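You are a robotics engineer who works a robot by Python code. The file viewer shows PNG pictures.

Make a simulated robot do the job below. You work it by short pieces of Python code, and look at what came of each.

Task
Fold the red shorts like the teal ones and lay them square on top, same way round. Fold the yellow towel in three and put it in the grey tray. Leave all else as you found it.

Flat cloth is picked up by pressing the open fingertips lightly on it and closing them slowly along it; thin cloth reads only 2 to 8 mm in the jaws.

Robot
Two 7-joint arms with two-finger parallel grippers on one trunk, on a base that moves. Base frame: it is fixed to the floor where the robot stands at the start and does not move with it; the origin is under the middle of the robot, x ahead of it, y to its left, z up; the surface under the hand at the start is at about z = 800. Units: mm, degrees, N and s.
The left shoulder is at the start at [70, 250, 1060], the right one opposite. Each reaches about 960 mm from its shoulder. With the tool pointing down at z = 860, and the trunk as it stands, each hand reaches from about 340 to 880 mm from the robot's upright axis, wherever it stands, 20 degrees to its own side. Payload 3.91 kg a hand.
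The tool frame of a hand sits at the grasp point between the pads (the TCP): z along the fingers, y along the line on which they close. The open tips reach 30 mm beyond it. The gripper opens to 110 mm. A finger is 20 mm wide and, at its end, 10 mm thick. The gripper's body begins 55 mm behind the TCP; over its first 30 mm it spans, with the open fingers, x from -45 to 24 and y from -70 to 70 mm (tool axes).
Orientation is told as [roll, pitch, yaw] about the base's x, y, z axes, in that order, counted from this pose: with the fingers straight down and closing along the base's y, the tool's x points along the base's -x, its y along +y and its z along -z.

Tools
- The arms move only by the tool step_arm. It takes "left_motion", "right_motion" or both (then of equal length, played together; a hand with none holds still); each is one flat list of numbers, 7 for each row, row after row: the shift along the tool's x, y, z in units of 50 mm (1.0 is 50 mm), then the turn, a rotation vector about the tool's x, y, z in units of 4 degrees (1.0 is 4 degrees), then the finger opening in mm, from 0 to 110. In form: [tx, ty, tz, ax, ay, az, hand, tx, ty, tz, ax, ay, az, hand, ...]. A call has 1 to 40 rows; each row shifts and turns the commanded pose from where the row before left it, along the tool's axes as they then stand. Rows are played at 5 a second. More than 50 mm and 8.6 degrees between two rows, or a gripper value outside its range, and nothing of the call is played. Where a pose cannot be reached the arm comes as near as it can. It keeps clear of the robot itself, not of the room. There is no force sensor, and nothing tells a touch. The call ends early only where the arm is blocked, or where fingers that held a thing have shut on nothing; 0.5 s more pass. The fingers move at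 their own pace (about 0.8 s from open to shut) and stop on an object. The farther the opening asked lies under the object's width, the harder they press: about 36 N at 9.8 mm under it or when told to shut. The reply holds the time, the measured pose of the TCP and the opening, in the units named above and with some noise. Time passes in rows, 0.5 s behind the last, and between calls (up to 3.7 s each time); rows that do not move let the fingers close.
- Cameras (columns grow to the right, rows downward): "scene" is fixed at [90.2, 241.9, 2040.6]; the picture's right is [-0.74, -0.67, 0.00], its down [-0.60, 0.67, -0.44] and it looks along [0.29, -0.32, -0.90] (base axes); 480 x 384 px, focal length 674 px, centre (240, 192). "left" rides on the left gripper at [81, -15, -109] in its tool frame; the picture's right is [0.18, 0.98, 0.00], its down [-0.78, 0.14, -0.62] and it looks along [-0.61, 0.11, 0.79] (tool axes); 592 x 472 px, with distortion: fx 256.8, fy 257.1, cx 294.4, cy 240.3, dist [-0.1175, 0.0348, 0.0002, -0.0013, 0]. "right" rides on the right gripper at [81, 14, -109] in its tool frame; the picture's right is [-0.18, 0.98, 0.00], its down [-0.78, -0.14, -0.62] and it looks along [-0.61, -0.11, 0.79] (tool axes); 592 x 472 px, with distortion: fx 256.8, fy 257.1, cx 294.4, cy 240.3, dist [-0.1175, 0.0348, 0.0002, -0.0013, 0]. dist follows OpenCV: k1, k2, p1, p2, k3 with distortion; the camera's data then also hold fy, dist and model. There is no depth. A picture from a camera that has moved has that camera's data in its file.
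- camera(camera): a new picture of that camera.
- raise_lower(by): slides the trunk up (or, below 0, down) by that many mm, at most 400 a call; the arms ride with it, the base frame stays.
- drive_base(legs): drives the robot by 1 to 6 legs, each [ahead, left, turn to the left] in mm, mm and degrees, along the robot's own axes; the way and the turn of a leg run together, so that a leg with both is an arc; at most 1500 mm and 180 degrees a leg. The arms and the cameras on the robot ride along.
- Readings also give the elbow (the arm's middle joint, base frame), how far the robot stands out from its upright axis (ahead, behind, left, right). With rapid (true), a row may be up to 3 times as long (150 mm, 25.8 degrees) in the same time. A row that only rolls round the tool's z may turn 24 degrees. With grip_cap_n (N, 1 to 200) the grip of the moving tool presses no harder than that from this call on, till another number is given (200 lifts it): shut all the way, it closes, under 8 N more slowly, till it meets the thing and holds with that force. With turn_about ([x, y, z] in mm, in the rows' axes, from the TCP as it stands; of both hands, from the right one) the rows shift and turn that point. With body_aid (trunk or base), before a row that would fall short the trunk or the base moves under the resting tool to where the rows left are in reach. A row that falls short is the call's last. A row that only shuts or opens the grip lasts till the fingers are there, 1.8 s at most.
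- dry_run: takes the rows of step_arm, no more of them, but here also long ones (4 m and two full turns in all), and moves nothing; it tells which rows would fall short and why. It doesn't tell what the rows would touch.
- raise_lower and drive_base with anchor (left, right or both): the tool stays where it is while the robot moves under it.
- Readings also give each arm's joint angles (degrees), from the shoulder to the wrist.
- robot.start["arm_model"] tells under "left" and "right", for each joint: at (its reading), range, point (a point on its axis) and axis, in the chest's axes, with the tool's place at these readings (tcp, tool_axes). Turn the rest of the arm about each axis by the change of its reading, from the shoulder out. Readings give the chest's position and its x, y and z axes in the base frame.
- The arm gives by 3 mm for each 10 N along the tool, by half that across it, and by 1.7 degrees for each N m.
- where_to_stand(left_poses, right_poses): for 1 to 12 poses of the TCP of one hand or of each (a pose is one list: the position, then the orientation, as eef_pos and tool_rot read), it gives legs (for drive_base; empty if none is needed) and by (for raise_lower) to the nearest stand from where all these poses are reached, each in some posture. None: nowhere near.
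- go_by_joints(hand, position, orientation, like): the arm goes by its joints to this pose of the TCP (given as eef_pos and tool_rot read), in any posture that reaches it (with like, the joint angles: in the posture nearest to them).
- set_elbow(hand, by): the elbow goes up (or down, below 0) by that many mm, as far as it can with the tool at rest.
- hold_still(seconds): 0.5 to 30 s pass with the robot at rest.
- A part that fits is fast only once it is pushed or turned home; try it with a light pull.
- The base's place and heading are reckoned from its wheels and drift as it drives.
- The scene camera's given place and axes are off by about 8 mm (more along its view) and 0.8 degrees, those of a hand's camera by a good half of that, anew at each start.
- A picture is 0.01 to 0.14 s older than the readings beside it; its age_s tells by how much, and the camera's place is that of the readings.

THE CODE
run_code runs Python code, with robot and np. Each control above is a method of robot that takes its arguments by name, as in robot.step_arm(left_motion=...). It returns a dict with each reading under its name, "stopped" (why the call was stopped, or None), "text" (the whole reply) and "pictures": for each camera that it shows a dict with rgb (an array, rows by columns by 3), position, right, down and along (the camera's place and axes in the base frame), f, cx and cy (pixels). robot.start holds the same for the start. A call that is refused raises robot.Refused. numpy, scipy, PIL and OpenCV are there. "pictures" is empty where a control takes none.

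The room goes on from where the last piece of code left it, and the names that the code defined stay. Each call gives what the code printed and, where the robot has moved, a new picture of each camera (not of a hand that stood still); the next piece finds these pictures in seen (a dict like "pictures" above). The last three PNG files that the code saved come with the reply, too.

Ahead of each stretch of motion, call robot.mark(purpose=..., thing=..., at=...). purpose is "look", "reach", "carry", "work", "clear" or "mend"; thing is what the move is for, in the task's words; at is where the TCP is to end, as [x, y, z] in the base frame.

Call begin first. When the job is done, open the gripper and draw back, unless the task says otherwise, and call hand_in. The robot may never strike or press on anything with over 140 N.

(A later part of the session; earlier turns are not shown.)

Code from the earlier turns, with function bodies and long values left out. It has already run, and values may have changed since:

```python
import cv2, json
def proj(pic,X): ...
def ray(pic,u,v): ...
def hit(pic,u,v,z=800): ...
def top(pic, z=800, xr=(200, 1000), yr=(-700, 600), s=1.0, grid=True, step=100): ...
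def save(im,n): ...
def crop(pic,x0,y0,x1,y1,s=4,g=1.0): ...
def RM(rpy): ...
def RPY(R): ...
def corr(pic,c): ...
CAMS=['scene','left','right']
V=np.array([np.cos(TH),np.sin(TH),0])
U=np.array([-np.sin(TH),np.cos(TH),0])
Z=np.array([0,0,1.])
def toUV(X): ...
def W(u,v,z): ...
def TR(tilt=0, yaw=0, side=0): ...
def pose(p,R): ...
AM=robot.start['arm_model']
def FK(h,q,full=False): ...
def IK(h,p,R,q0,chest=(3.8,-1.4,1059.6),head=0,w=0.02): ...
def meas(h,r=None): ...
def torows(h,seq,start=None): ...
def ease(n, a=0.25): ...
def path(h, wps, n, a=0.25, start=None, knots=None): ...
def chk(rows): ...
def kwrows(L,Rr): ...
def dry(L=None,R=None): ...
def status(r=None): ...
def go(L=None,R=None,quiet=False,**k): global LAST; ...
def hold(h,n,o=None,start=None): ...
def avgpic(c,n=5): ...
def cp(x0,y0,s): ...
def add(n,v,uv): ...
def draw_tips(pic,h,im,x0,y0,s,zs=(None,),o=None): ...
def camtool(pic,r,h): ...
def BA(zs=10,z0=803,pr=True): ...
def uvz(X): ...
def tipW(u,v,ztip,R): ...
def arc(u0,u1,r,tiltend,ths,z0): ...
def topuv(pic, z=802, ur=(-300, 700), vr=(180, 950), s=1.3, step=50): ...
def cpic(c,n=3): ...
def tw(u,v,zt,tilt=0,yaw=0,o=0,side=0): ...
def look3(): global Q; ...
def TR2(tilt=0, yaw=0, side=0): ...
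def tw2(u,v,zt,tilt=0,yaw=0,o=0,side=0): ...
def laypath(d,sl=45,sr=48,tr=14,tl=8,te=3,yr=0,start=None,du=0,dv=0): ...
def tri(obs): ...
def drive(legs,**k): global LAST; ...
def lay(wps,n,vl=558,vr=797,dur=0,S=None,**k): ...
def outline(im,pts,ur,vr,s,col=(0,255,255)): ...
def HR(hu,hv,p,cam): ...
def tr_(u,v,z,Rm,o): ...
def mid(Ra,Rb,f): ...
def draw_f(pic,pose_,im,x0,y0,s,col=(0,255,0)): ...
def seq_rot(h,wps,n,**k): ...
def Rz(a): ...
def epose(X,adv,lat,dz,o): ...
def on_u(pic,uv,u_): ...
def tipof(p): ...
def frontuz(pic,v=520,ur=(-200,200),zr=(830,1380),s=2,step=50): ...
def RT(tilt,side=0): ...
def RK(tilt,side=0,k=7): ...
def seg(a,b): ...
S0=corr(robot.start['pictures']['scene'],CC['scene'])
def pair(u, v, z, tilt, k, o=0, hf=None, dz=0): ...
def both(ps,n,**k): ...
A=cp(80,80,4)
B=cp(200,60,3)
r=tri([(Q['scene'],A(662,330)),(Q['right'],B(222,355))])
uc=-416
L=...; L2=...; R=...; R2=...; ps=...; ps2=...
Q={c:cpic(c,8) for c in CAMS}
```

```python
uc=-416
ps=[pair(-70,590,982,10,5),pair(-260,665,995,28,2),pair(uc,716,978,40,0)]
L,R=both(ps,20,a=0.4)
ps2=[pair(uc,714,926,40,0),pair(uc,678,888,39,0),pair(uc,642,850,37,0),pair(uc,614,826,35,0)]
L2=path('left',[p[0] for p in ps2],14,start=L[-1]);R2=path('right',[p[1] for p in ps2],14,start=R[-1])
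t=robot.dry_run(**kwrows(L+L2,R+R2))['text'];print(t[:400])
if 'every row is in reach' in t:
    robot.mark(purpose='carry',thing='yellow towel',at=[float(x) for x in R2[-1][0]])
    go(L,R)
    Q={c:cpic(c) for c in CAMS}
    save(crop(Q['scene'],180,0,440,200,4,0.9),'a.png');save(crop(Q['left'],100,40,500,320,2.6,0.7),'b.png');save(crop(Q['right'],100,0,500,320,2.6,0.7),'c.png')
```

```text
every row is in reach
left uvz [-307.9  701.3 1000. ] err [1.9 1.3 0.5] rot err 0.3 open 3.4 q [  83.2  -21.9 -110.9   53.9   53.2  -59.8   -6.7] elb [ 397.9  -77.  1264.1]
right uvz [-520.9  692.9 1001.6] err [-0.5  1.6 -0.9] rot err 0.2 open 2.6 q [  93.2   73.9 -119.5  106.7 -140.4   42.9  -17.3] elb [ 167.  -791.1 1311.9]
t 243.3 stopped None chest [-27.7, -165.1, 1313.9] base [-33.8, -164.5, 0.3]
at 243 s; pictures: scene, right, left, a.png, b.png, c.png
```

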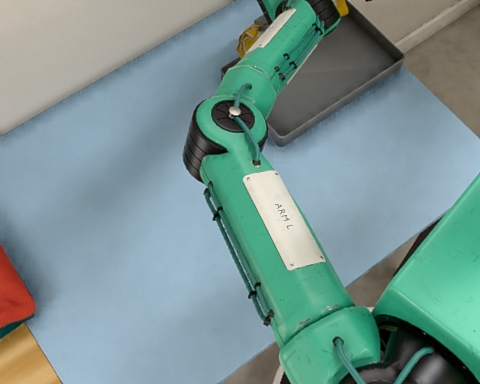

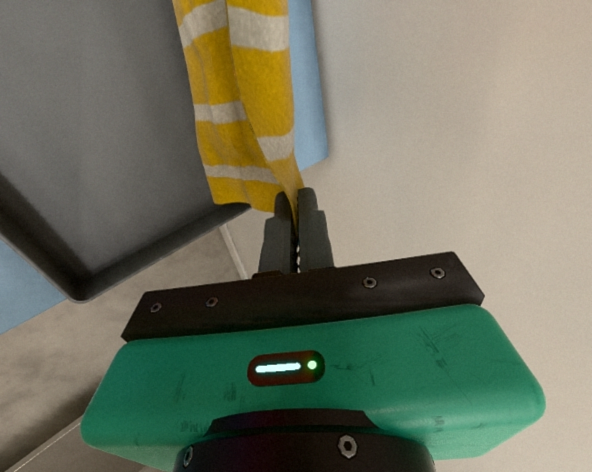

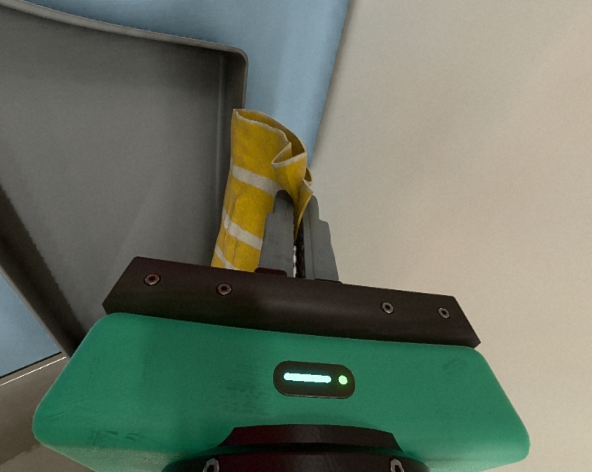

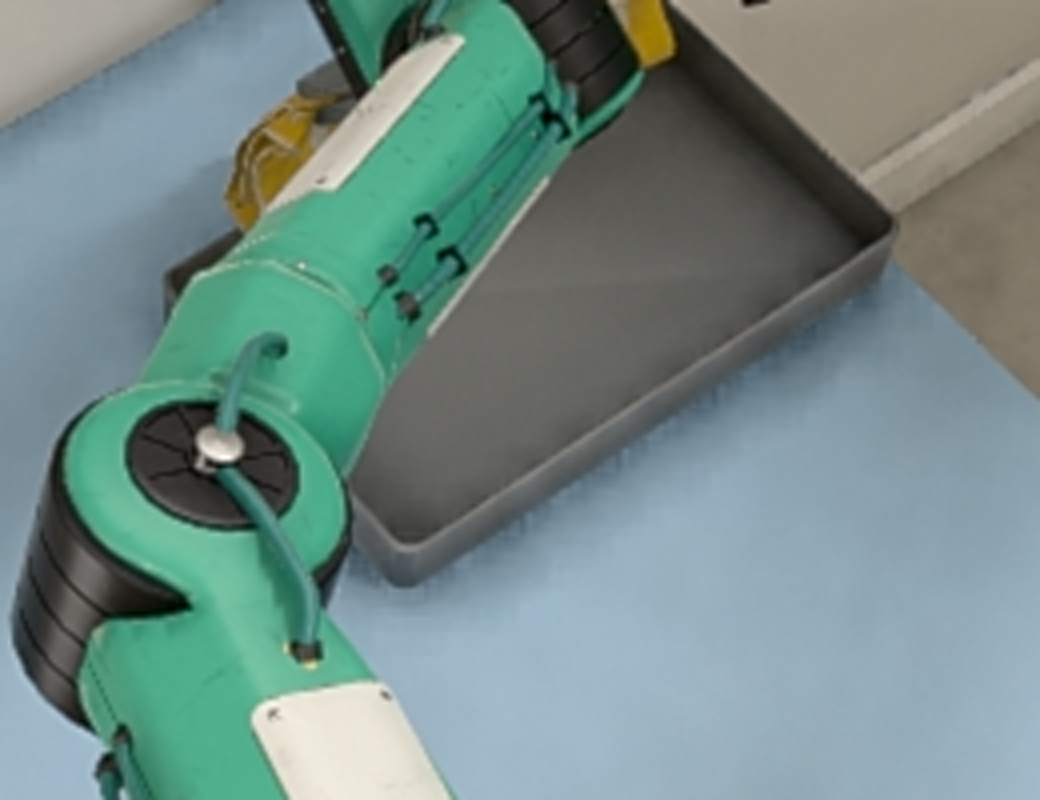

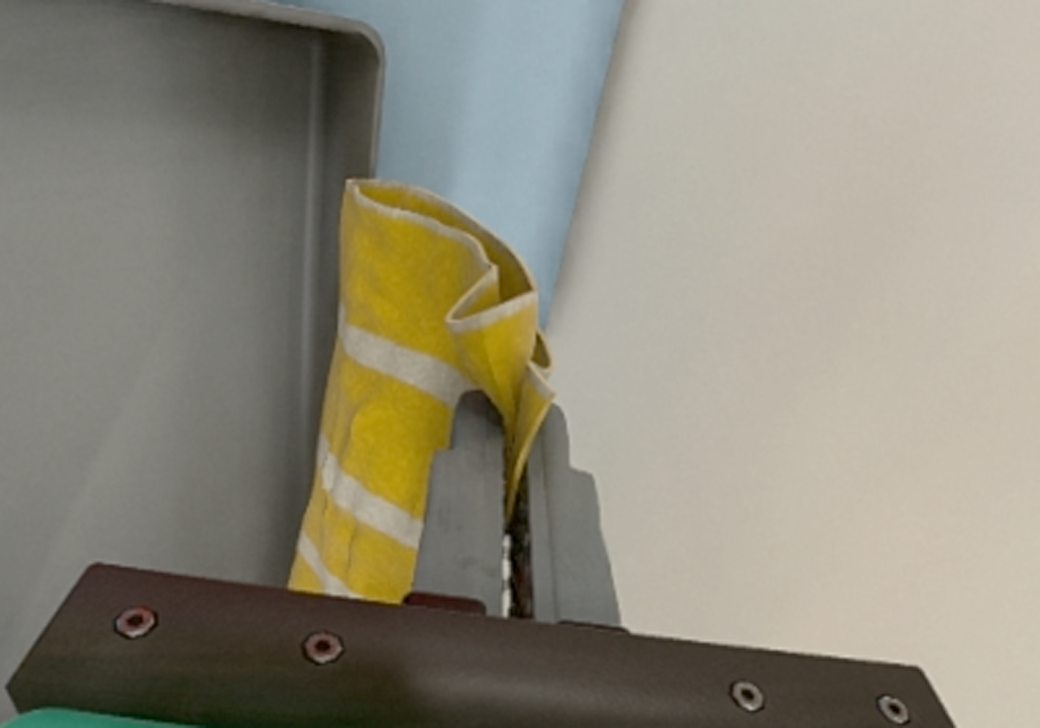

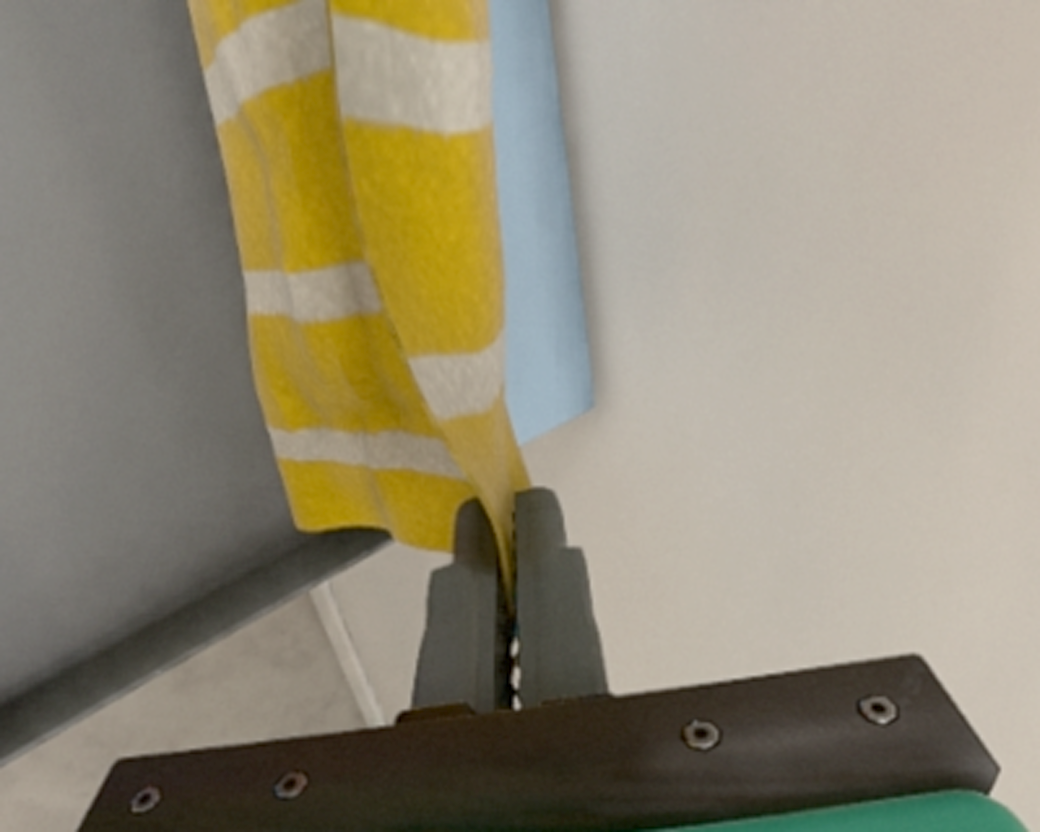

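```python
BL=cp(100,40,2.6);BR=cp(100,0,2.6);A=cp(180,0,4)
for z in (860,875,890): print(z,'L bottom',uvz(hit(Q['left'],*BL(348,180),z)),'R bottom',uvz(hit(Q['right'],*BR(298,530),z)))
r=tri([(Q['scene'],A(674,56)),(Q['right'],BR(298,530))]);print('R tri',uvz(r[0]),r[1])
print('rim in left cam',[uvz(hit(Q['left'],*BL(*p),840)) for p in [(378,45),(376,170),(200,2)]])
print('rim in right cam',[uvz(hit(Q['right'],*p,840)) for p in [(78,300),(2,222),(160,252),(248,208)]])
print('floor edge in left cam',[uvz(hit(Q['left'],*BL(*p),z)) for p,z in [((318,100),804),((318,100),808)]])
```

```text
860 L bottom [-278.3  740.   860. ] R bottom [-552.3  694.9  860. ]
875 L bottom [-274.7  731.6  875. ] R bottom [-545.   690.9  875. ]
890 L bottom [-271.2  723.1  890. ] R bottom [-537.7  686.9  890. ]
R tri [-553.2  695.6  857.8] [0.2, 0.2]
rim in left cam [array([-237.8,  759.6,  840. ]), array([-279.2,  763. ,  840. ]), array([-233.4,  699.4,  840. ])]
rim in right cam [array([-581.1,  541.3,  840. ]), array([-493.2,  546.6,  840. ]), array([-581. ,  626.6,  840. ]), array([-588. ,  736.2,  840. ])]
floor edge in left cam [array([-261.4,  756.3,  804. ]), array([-260.9,  754.2,  808. ])]
at 243 s; pictures: none, as the robot has not moved
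```

```python
ps2=[pair(uc,713,940,40,0),pair(uc,690,919,40,0),pair(uc,660,893,39,0),pair(uc,632,856,37,0),pair(uc,611,826,35,0)]
L,R=both(ps2,16,a=0.25)
t=robot.dry_run(**kwrows(L,R))['text'];print(t[:400])
if 'every row is in reach' in t:
    robot.mark(purpose='carry',thing='yellow towel',at=[float(x) for x in R[-1][0]])
    go(L,R)
    Q={c:cpic(c) for c in CAMS}
    save(crop(Q['scene'],180,0,440,200,4,0.9),'a.png');save(crop(Q['left'],100,40,500,320,2.6,0.7),'b.png');save(crop(Q['right'],100,0,500,320,2.6,0.7),'c.png')
```

```text
every row is in reach
left uvz [-309.1  598.6  848.9] err [ 1.8  0.1 -0.2] rot err 0.3 open 3.4 q [  66.   -19.3 -112.9   59.6   37.5  -62.7    2.3] elb [ 373.   -61.1 1157.1]
right uvz [-522.1  589.5  850.9] err [-1.2  0.6 -1.2] rot err 0.0 open 2.6 q [  69.5   72.8 -116.9  107.7 -164.7   39.7    4.1] elb [ 163.1 -788.  1258.9]
t 247.0 stopped None chest [-28.4, -165.2, 1314.2] base [-33.8, -164.5, 0.3]
at 247 s; pictures: scene, right, left, a.png, b.png, c.png
```

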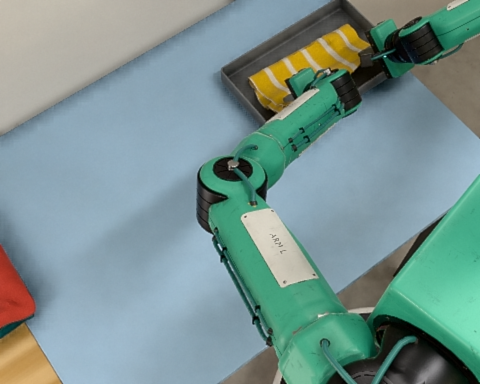

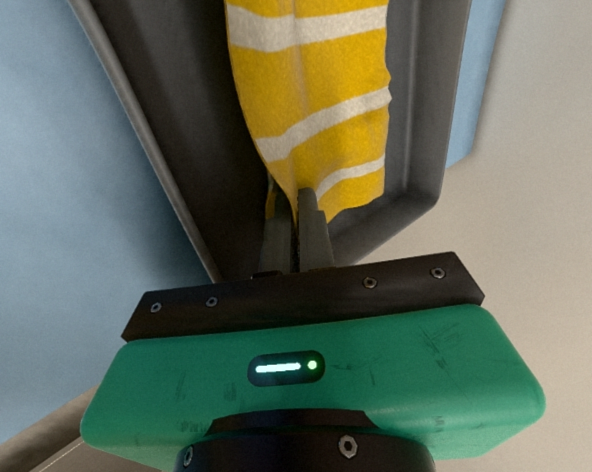

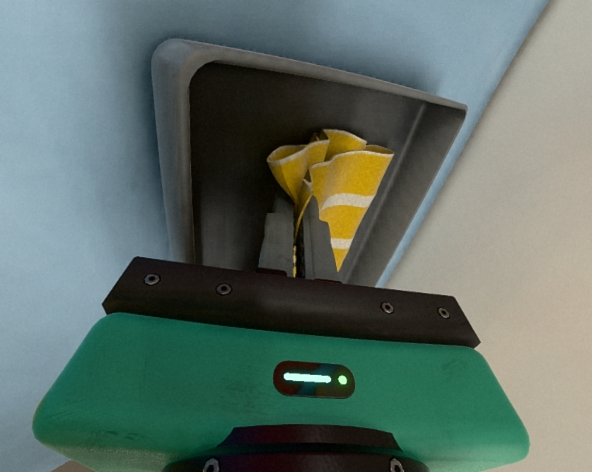

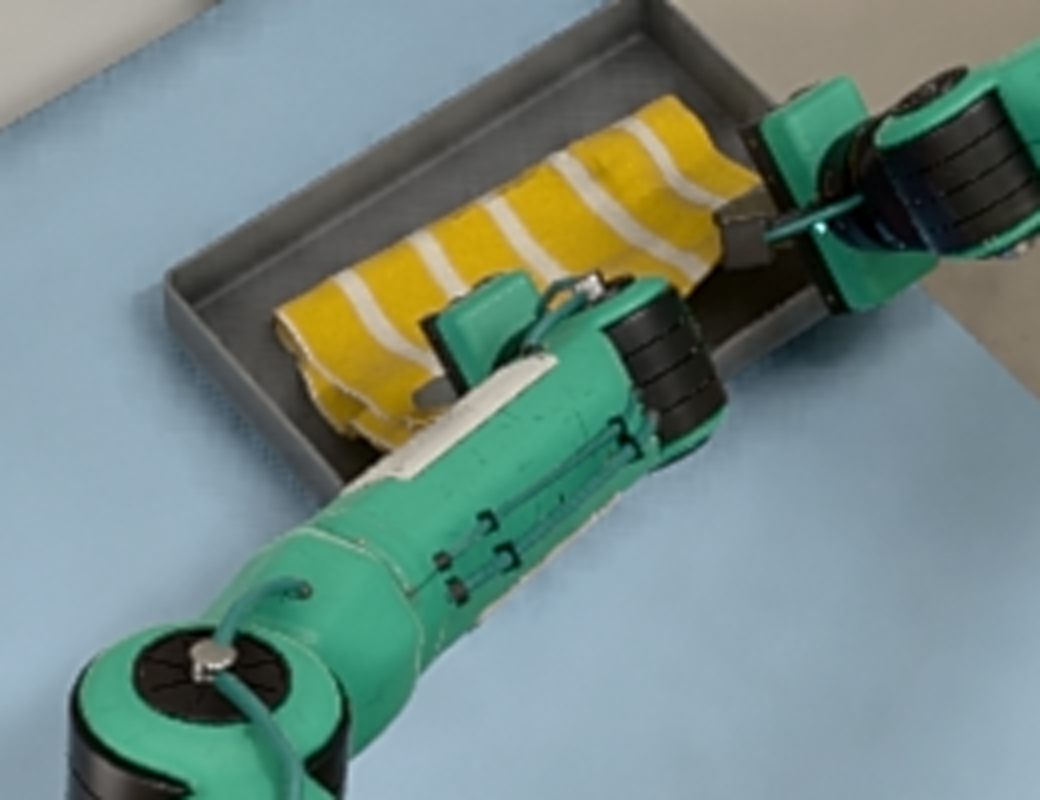

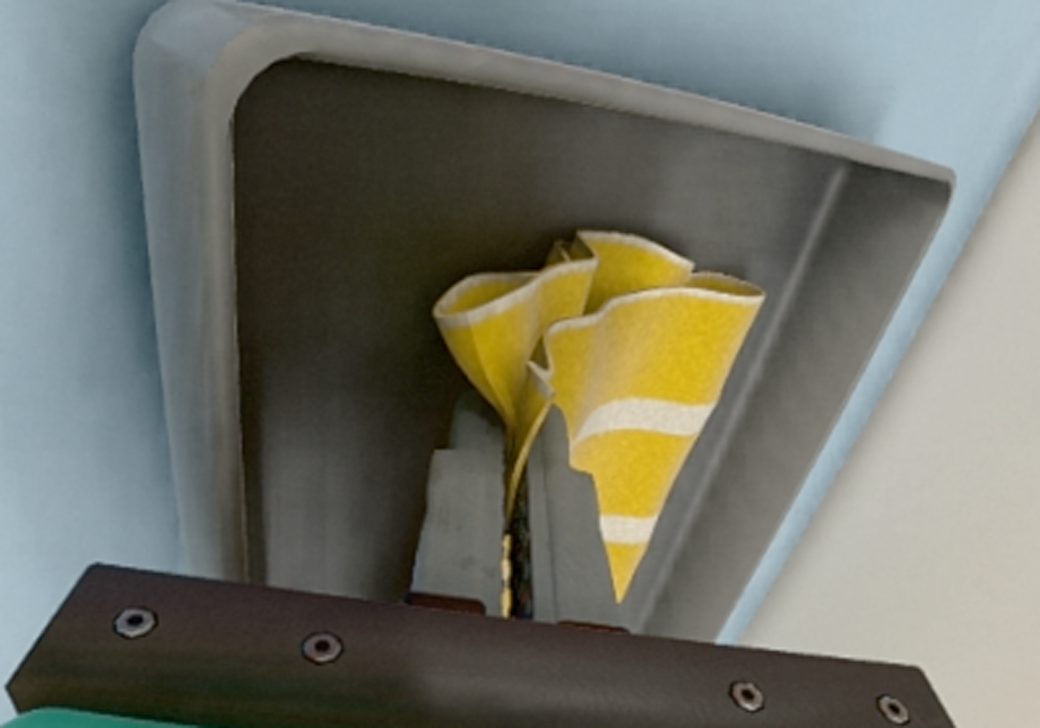

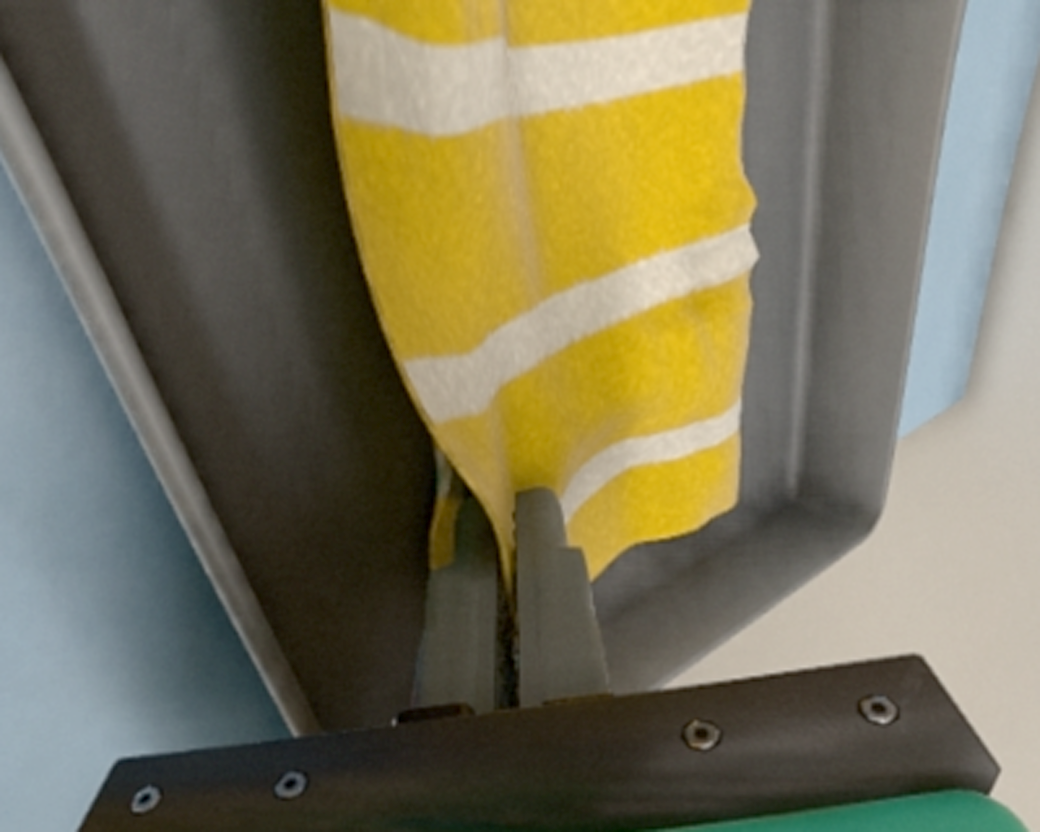

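```python
Q={c:cpic(c,6) for c in CAMS}
save(topuv(Q['scene'],z=812,ur=(-620,-210),vr=(520,800),s=2.6,step=20),'a.png')
a=topuv(Q['left'],z=814,ur=(-380,-230),vr=(540,770),s=3.6,step=20);b=topuv(Q['right'],z=814,ur=(-600,-450),vr=(540,770),s=3.6,step=20)
save(np.hstack([a,b]),'b.png')
save(np.hstack([crop(Q['left'],255,115,405,235,5,0.6),crop(Q['right'],240,140,330,260,5,0.5)]),'c.png')
```

```text
at 247 s; pictures: a.png, b.png, c.png
```

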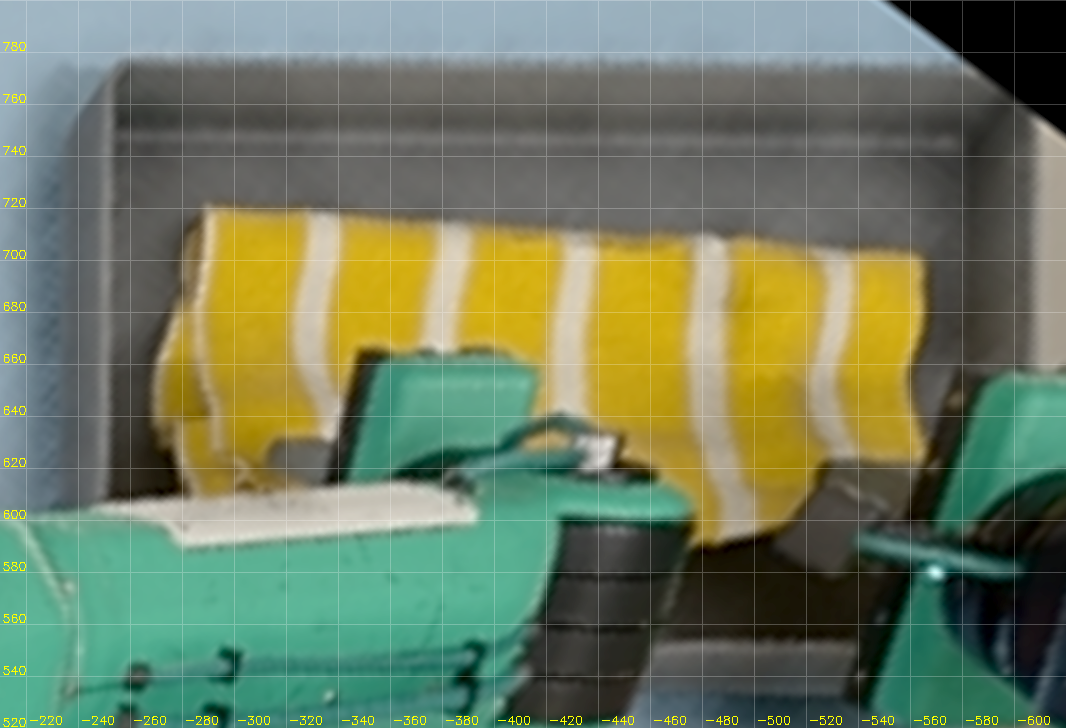

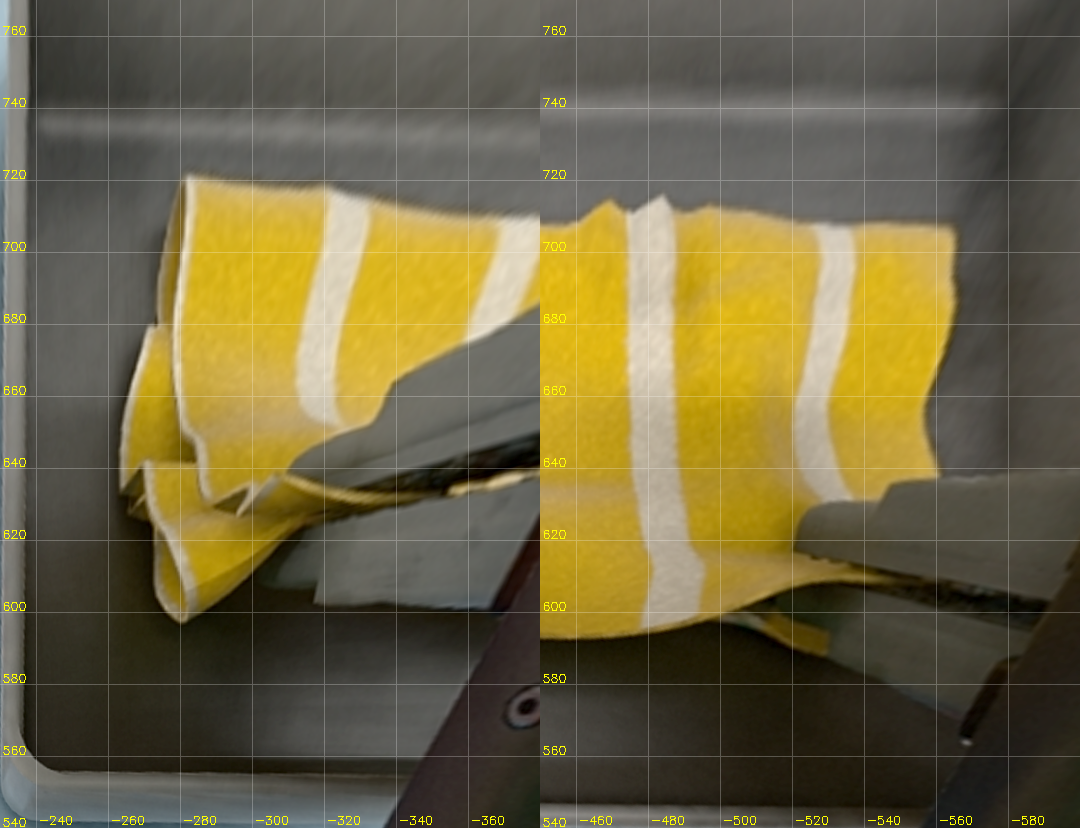

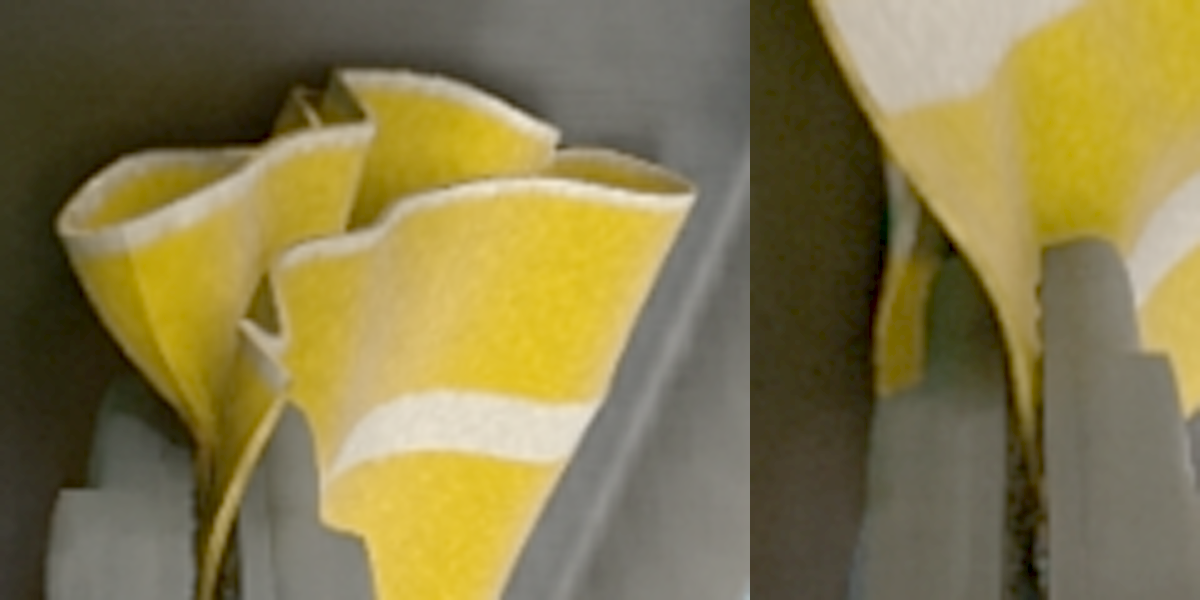

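```python
ps=[pair(uc,598,824,30,0,0),pair(uc,598,826,29,0,17),pair(uc,574,862,29,0,20),pair(uc,560,925,20,0,40)]
L,R=both(ps,19,a=0.15,knots=[0,0.22,0.40,0.68,1])
for nm,P_ in (('L',L),('R',R)):
    m=[]
    for p,Rm,o in P_:
        pts=[p+Rm@np.array([0,sg*(o/2+w),30-a]) for sg in (-1,1) for a,w in [(0,10),(12,10),(24,10),(25,15),(40,18),(60,21),(85,24)]]+[p+Rm@np.array([0,sg*70,-55]) for sg in (-1,1)]
        q=np.array([uvz(x) for x in pts])
        m.append(np.min(np.hypot(q[:,1]-547,np.maximum(q[:,2]-841,0))))
    print(nm,'least gap to near rim',np.round(m))
t=robot.dry_run(**kwrows(L,R))['text'];print(t[:400])
```

```text
L least gap to near rim [25. 24. 22. 20. 19. 17. 14. 13. 13. 13. 15. 15. 17. 24. 34. 47. 60. 69. 73.]
R least gap to near rim [24. 21. 18. 16. 15. 13. 11. 10. 12. 10. 12. 12. 17. 27. 38. 51. 64. 73. 77.]
every row is in reach
at 247 s; pictures: scene
```

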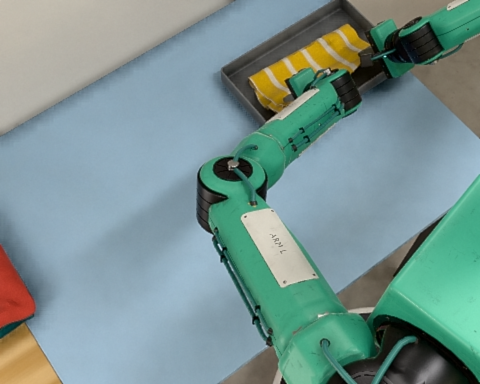

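```python
print('rim L',uvz(hit(Q['left'],189,130,840)),'rim R',uvz(hit(Q['right'],160,188,840)))
robot.mark(purpose='clear',thing='yellow towel',at=[float(x) for x in R[-1][0]])
go(L,R)
Q={c:cpic(c) for c in CAMS}
save(topuv(Q['scene'],z=812,ur=(-620,-210),vr=(520,800),s=2.6,step=20),'a.png');save(crop(Q['left'],150,60,500,320,3,0.65),'b.png');save(crop(Q['right'],150,0,500,320,3,0.65),'c.png')
```

```text
rim L [-255.9  548.   840. ] rim R [-474.3  538.   840. ]
left uvz [-308.3  554.2  952.5] err [1.6 1.  0.8] rot err 0.3 open 39.6 q [  74.6  -14.9 -101.6   73.7   57.1  -75.7   -5.3] elb [ 404.   -32.1 1209.1]
right uvz [-522.   545.5  954.5] err [-1.2  0.6 -0.2] rot err 0.2 open 39.6 q [  83.9   83.3 -114.   120.1 -126.5   53.8  -27.7] elb [ 102.  -806.  1298.9]
t 251.4 stopped None chest [-28.6, -165.2, 1313.8] base [-33.8, -164.5, 0.3]
at 251 s; pictures: scene, right, left, a.png, b.png, c.png
```

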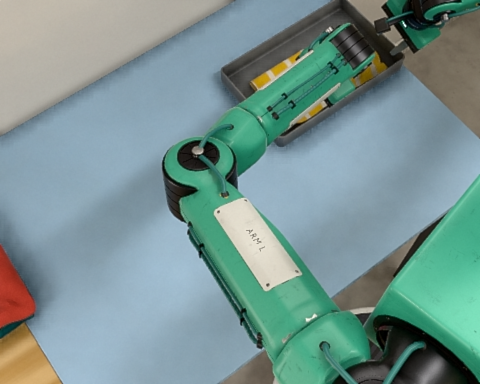

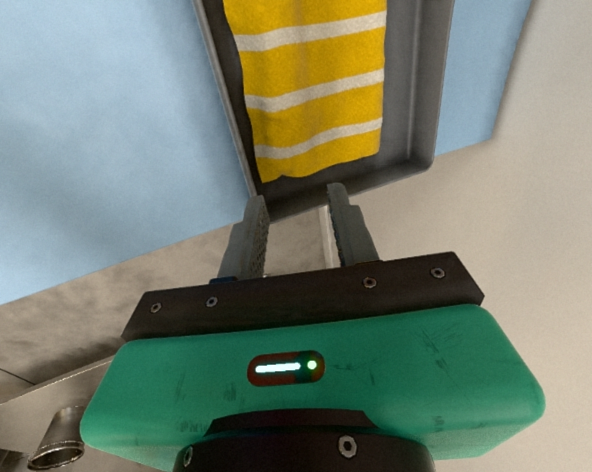

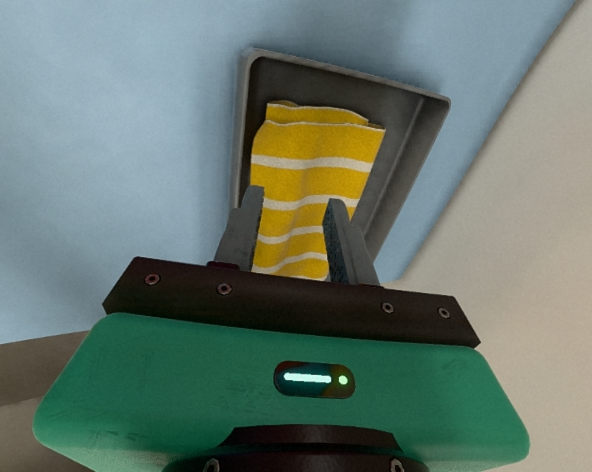

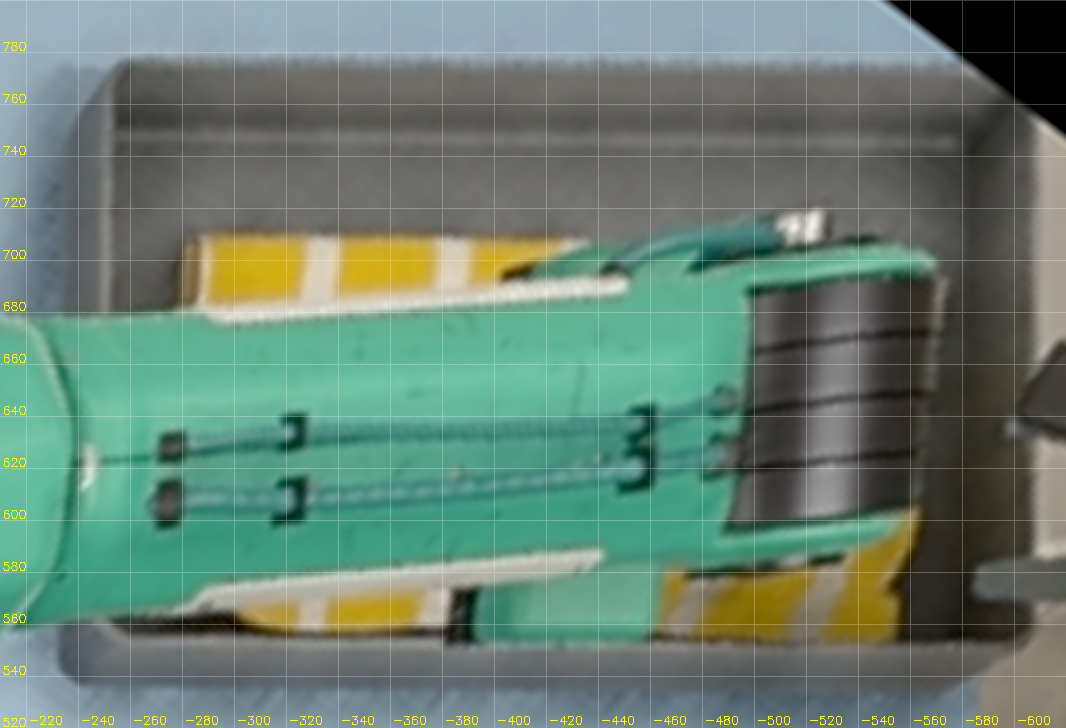

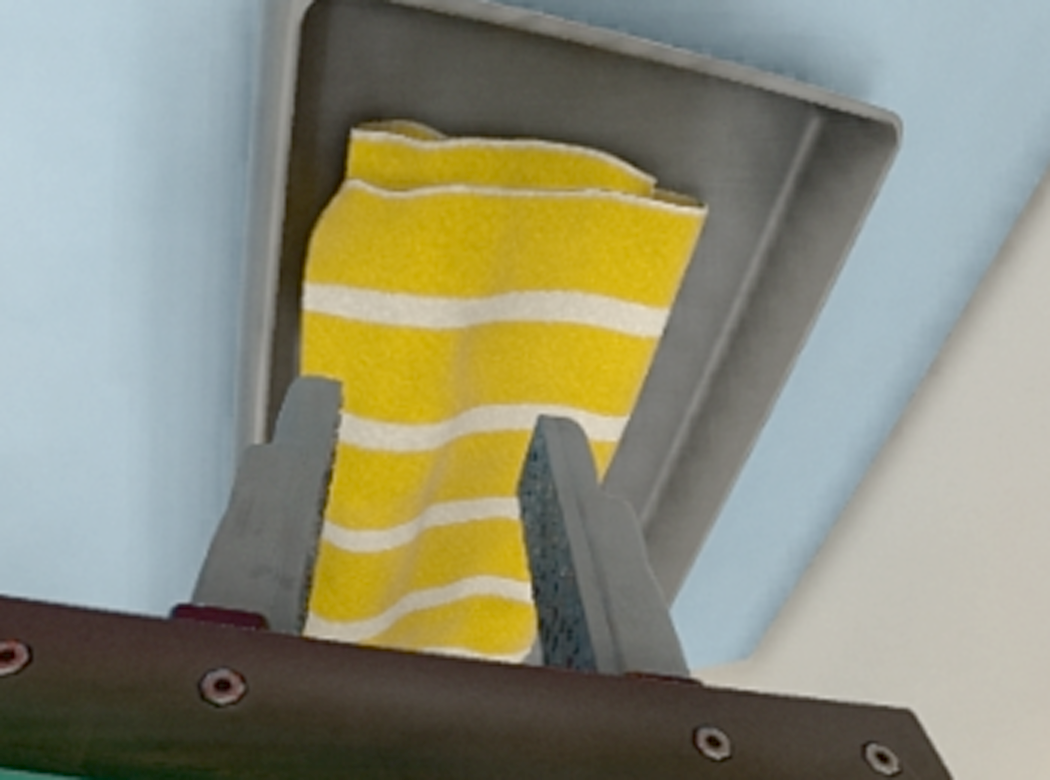

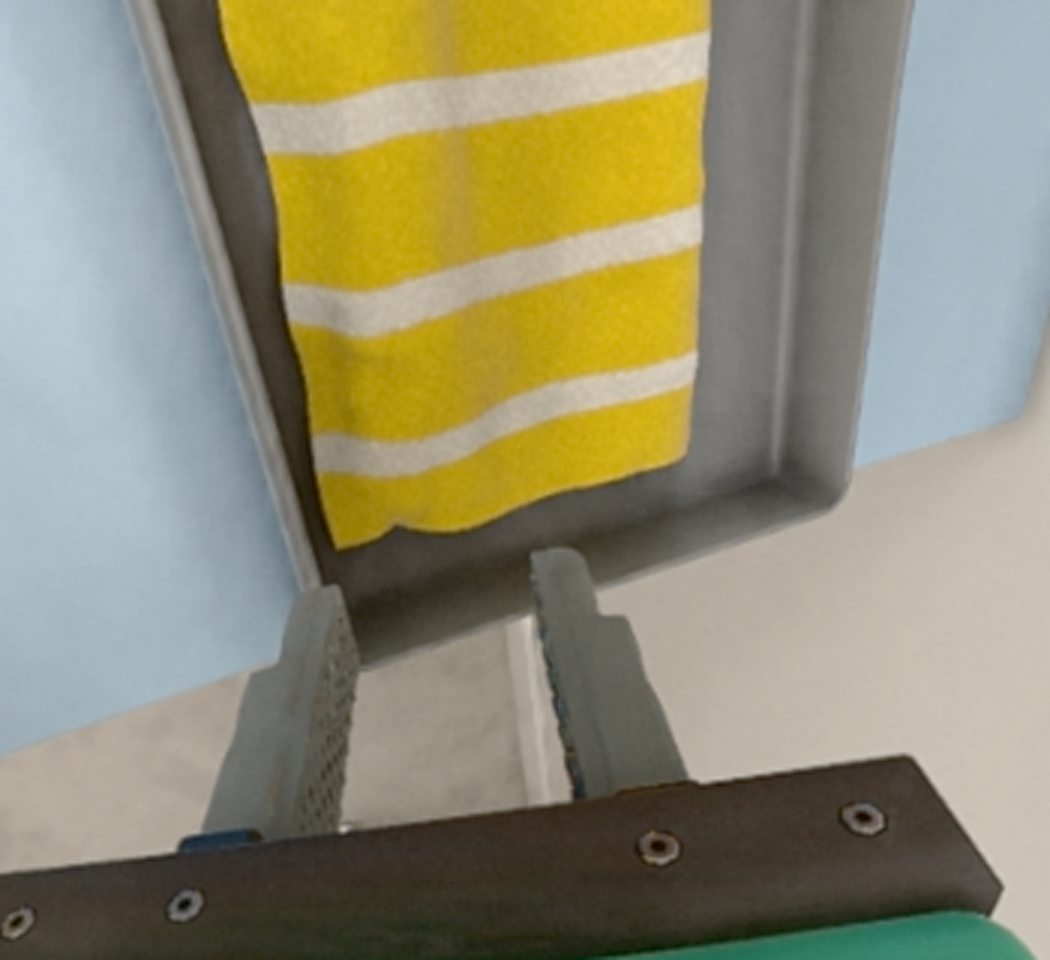

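```python
L=path('left',[tr_(-110,440,1030,RT(5),70)],12,a=0.35);R=path('right',[tr_(-500,440,1030,RT(5),70)],12,a=0.35)
t=robot.dry_run(**kwrows(L,R))['text'];print(t[:400])
if 'every row is in reach' in t:
    robot.mark(purpose='clear',thing='yellow towel',at=[float(x) for x in L[-1][0]])
    go(L,R)
    Q={c:cpic(c,6) for c in CAMS}
    save(topuv(Q['scene'],z=815,ur=(-620,-210),vr=(520,800),s=2.6,step=20),'a.png')
    save(np.hstack([crop(Q['scene'],0,0,480,384,1.5,0.9),crop(S0,0,0,480,384,1.5,0.9)]),'b.png')
    save(np.hstack([crop(Q['left'],280,60,592,340,2,0.7),crop(Q['right'],280,0,592,280,2,0.7)]),'c.png')
```

```text
every row is in reach
left uvz [-109.1  437.7 1059.6] err [ 0.4  0.9 -0.3] rot err 0.2 open 69.6 q [ 82.1  16.1 -92.2 114.6  75.8 -88.8  -2.7] elb [ 422.   181.2 1258.9]
right uvz [-497.8  436.2 1058.2] err [-0.7  2.4 -1.7] rot err 0.1 open 69.6 q [  90.8   93.  -103.7  137.  -104.    78.5  -33. ] elb [  38.1 -812.1 1309.3]
t 254.9 stopped None chest [-28.7, -163.9, 1313.5] base [-33.8, -164.5, 0.3]
at 255 s; pictures: scene, right, left, a.png, b.png, c.png
```

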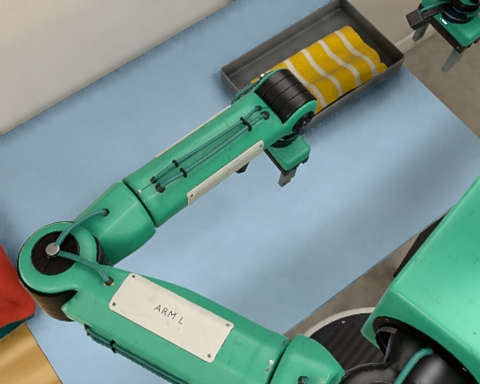

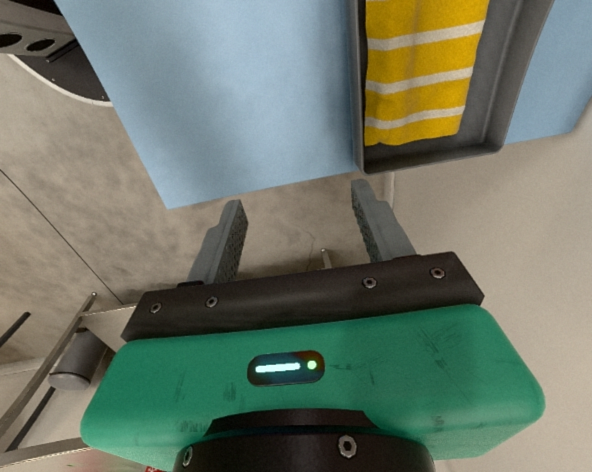

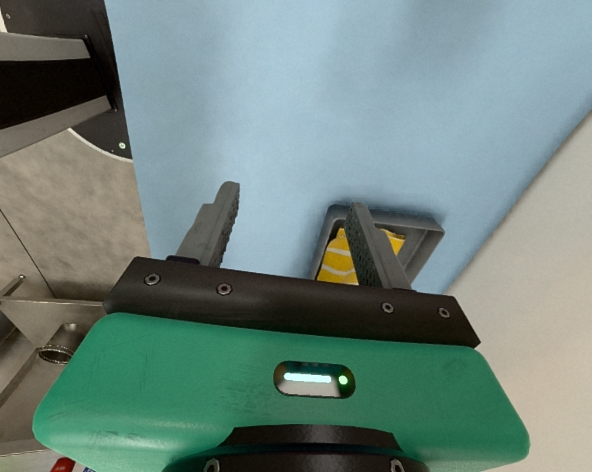

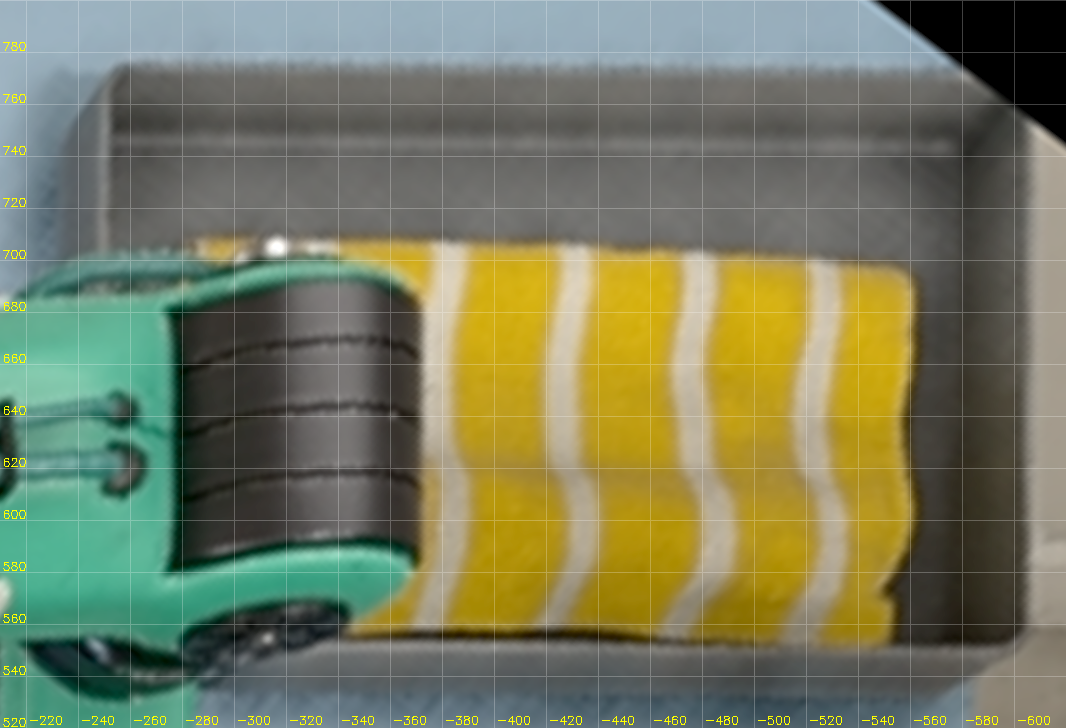

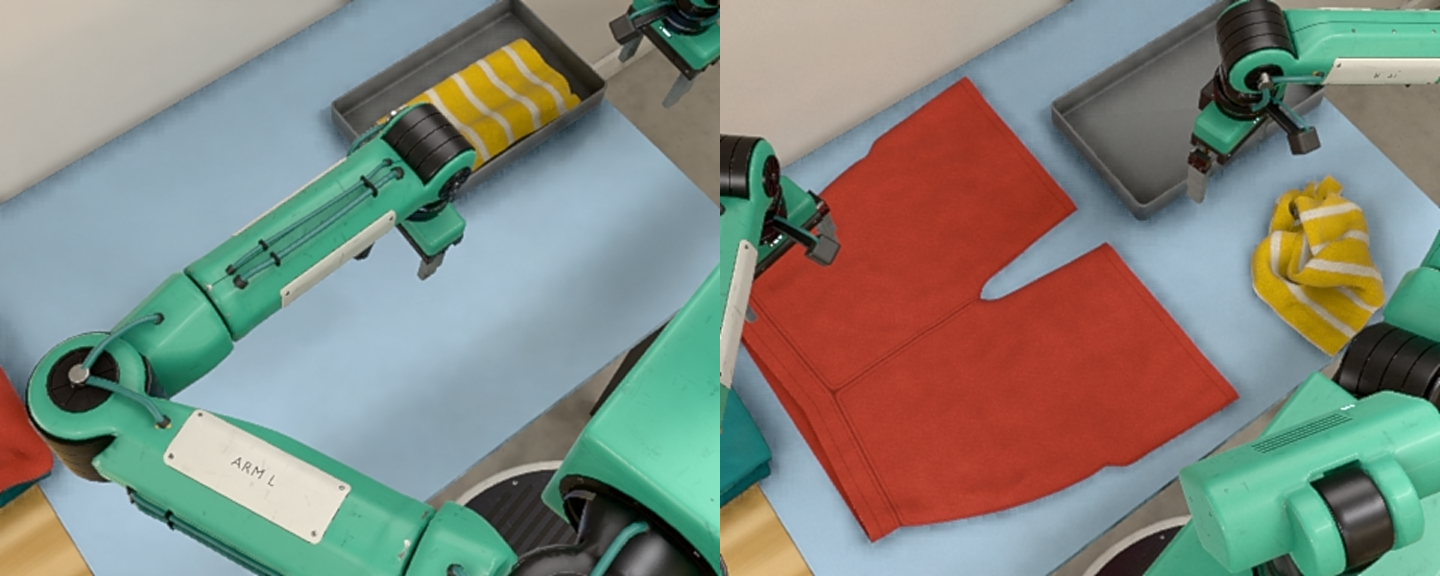

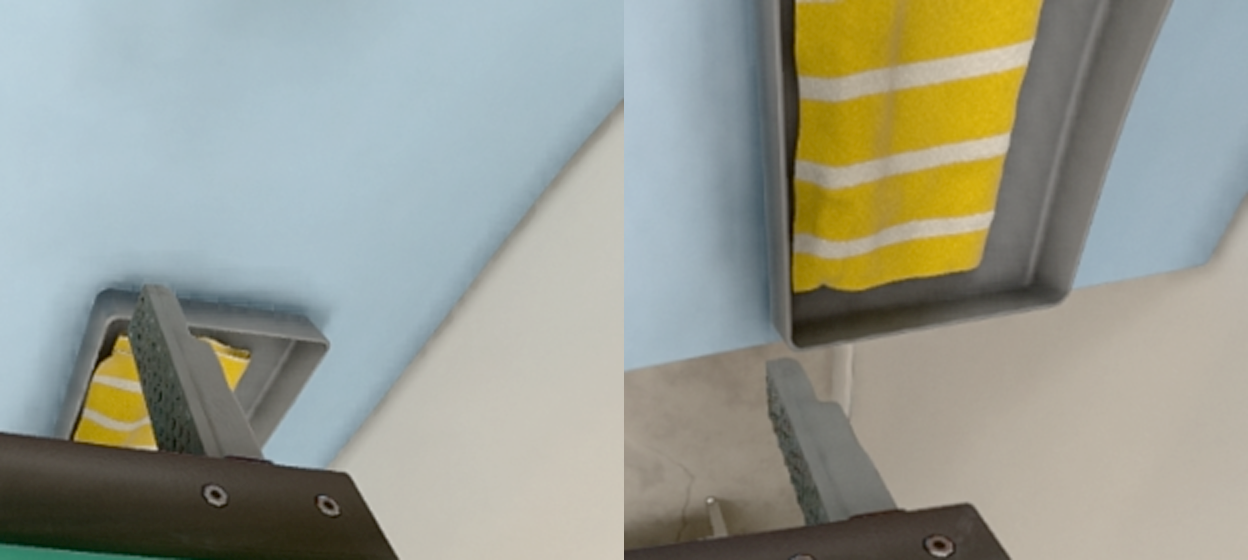

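```python
save(crop(Q['right'],345,0,505,165,6,0.7),'a.png')
save(crop(Q['scene'],290,10,410,115,8,0.85),'b.png')
# plane sweep: height of the white stripes from the scene and right cameras
def whiteness(pic,X):
    uv=proj(pic,X).astype(np.float32)
    im=cv2.remap(np.ascontiguousarray(pic['rgb']).astype(np.float32),uv[...,0],uv[...,1],cv2.INTER_LINEAR)
    return im[...,2]/(im[...,0]+1)
zs=np.arange(798,850,1.0)
for u0 in (-478,-525):
    out=[]
    for v_ in range(562,700,8):
        uu=np.arange(u0-22,u0+22,1.0)
        X=uu[None,:,None]*U+v_*V+zs[:,None,None]*Z
        a=whiteness(Q['scene'],X);b=whiteness(Q['right'],X)
        a=a-a.mean(1,keepdims=True);b=b-b.mean(1,keepdims=True)
        c=(a*b).sum(1)/np.sqrt((a*a).sum(1)*(b*b).sum(1)+1e-9)
        out.append((v_,int(zs[c.argmax()]),round(float(c.max()),2)))
    print(u0,out)
```

```text
-478 [(562, 814, 0.98), (570, 821, 0.97), (578, 829, 0.97), (586, 833, 0.98), (594, 833, 0.98), (602, 830, 0.97), (610, 825, 0.97), (618, 819, 0.97), (626, 817, 0.98), (634, 816, 0.98), (642, 814, 0.97), (650, 812, 0.97), (658, 811, 0.97), (666, 813, 0.98), (674, 816, 0.98), (682, 822, 0.98), (690, 822, 0.95), (698, 817, 0.85)]
-525 [(562, 821, 0.98), (570, 822, 0.95), (578, 827, 0.98), (586, 829, 0.99), (594, 828, 0.98), (602, 827, 0.99), (610, 824, 0.99), (618, 818, 0.98), (626, 817, 0.97), (634, 816, 0.98), (642, 815, 0.98), (650, 817, 0.98), (658, 820, 0.97), (666, 825, 0.98), (674, 828, 0.98), (682, 827, 0.95), (690, 822, 0.85), (698, 819, 0.75)]
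at 255 s; pictures: a.png, b.png
```

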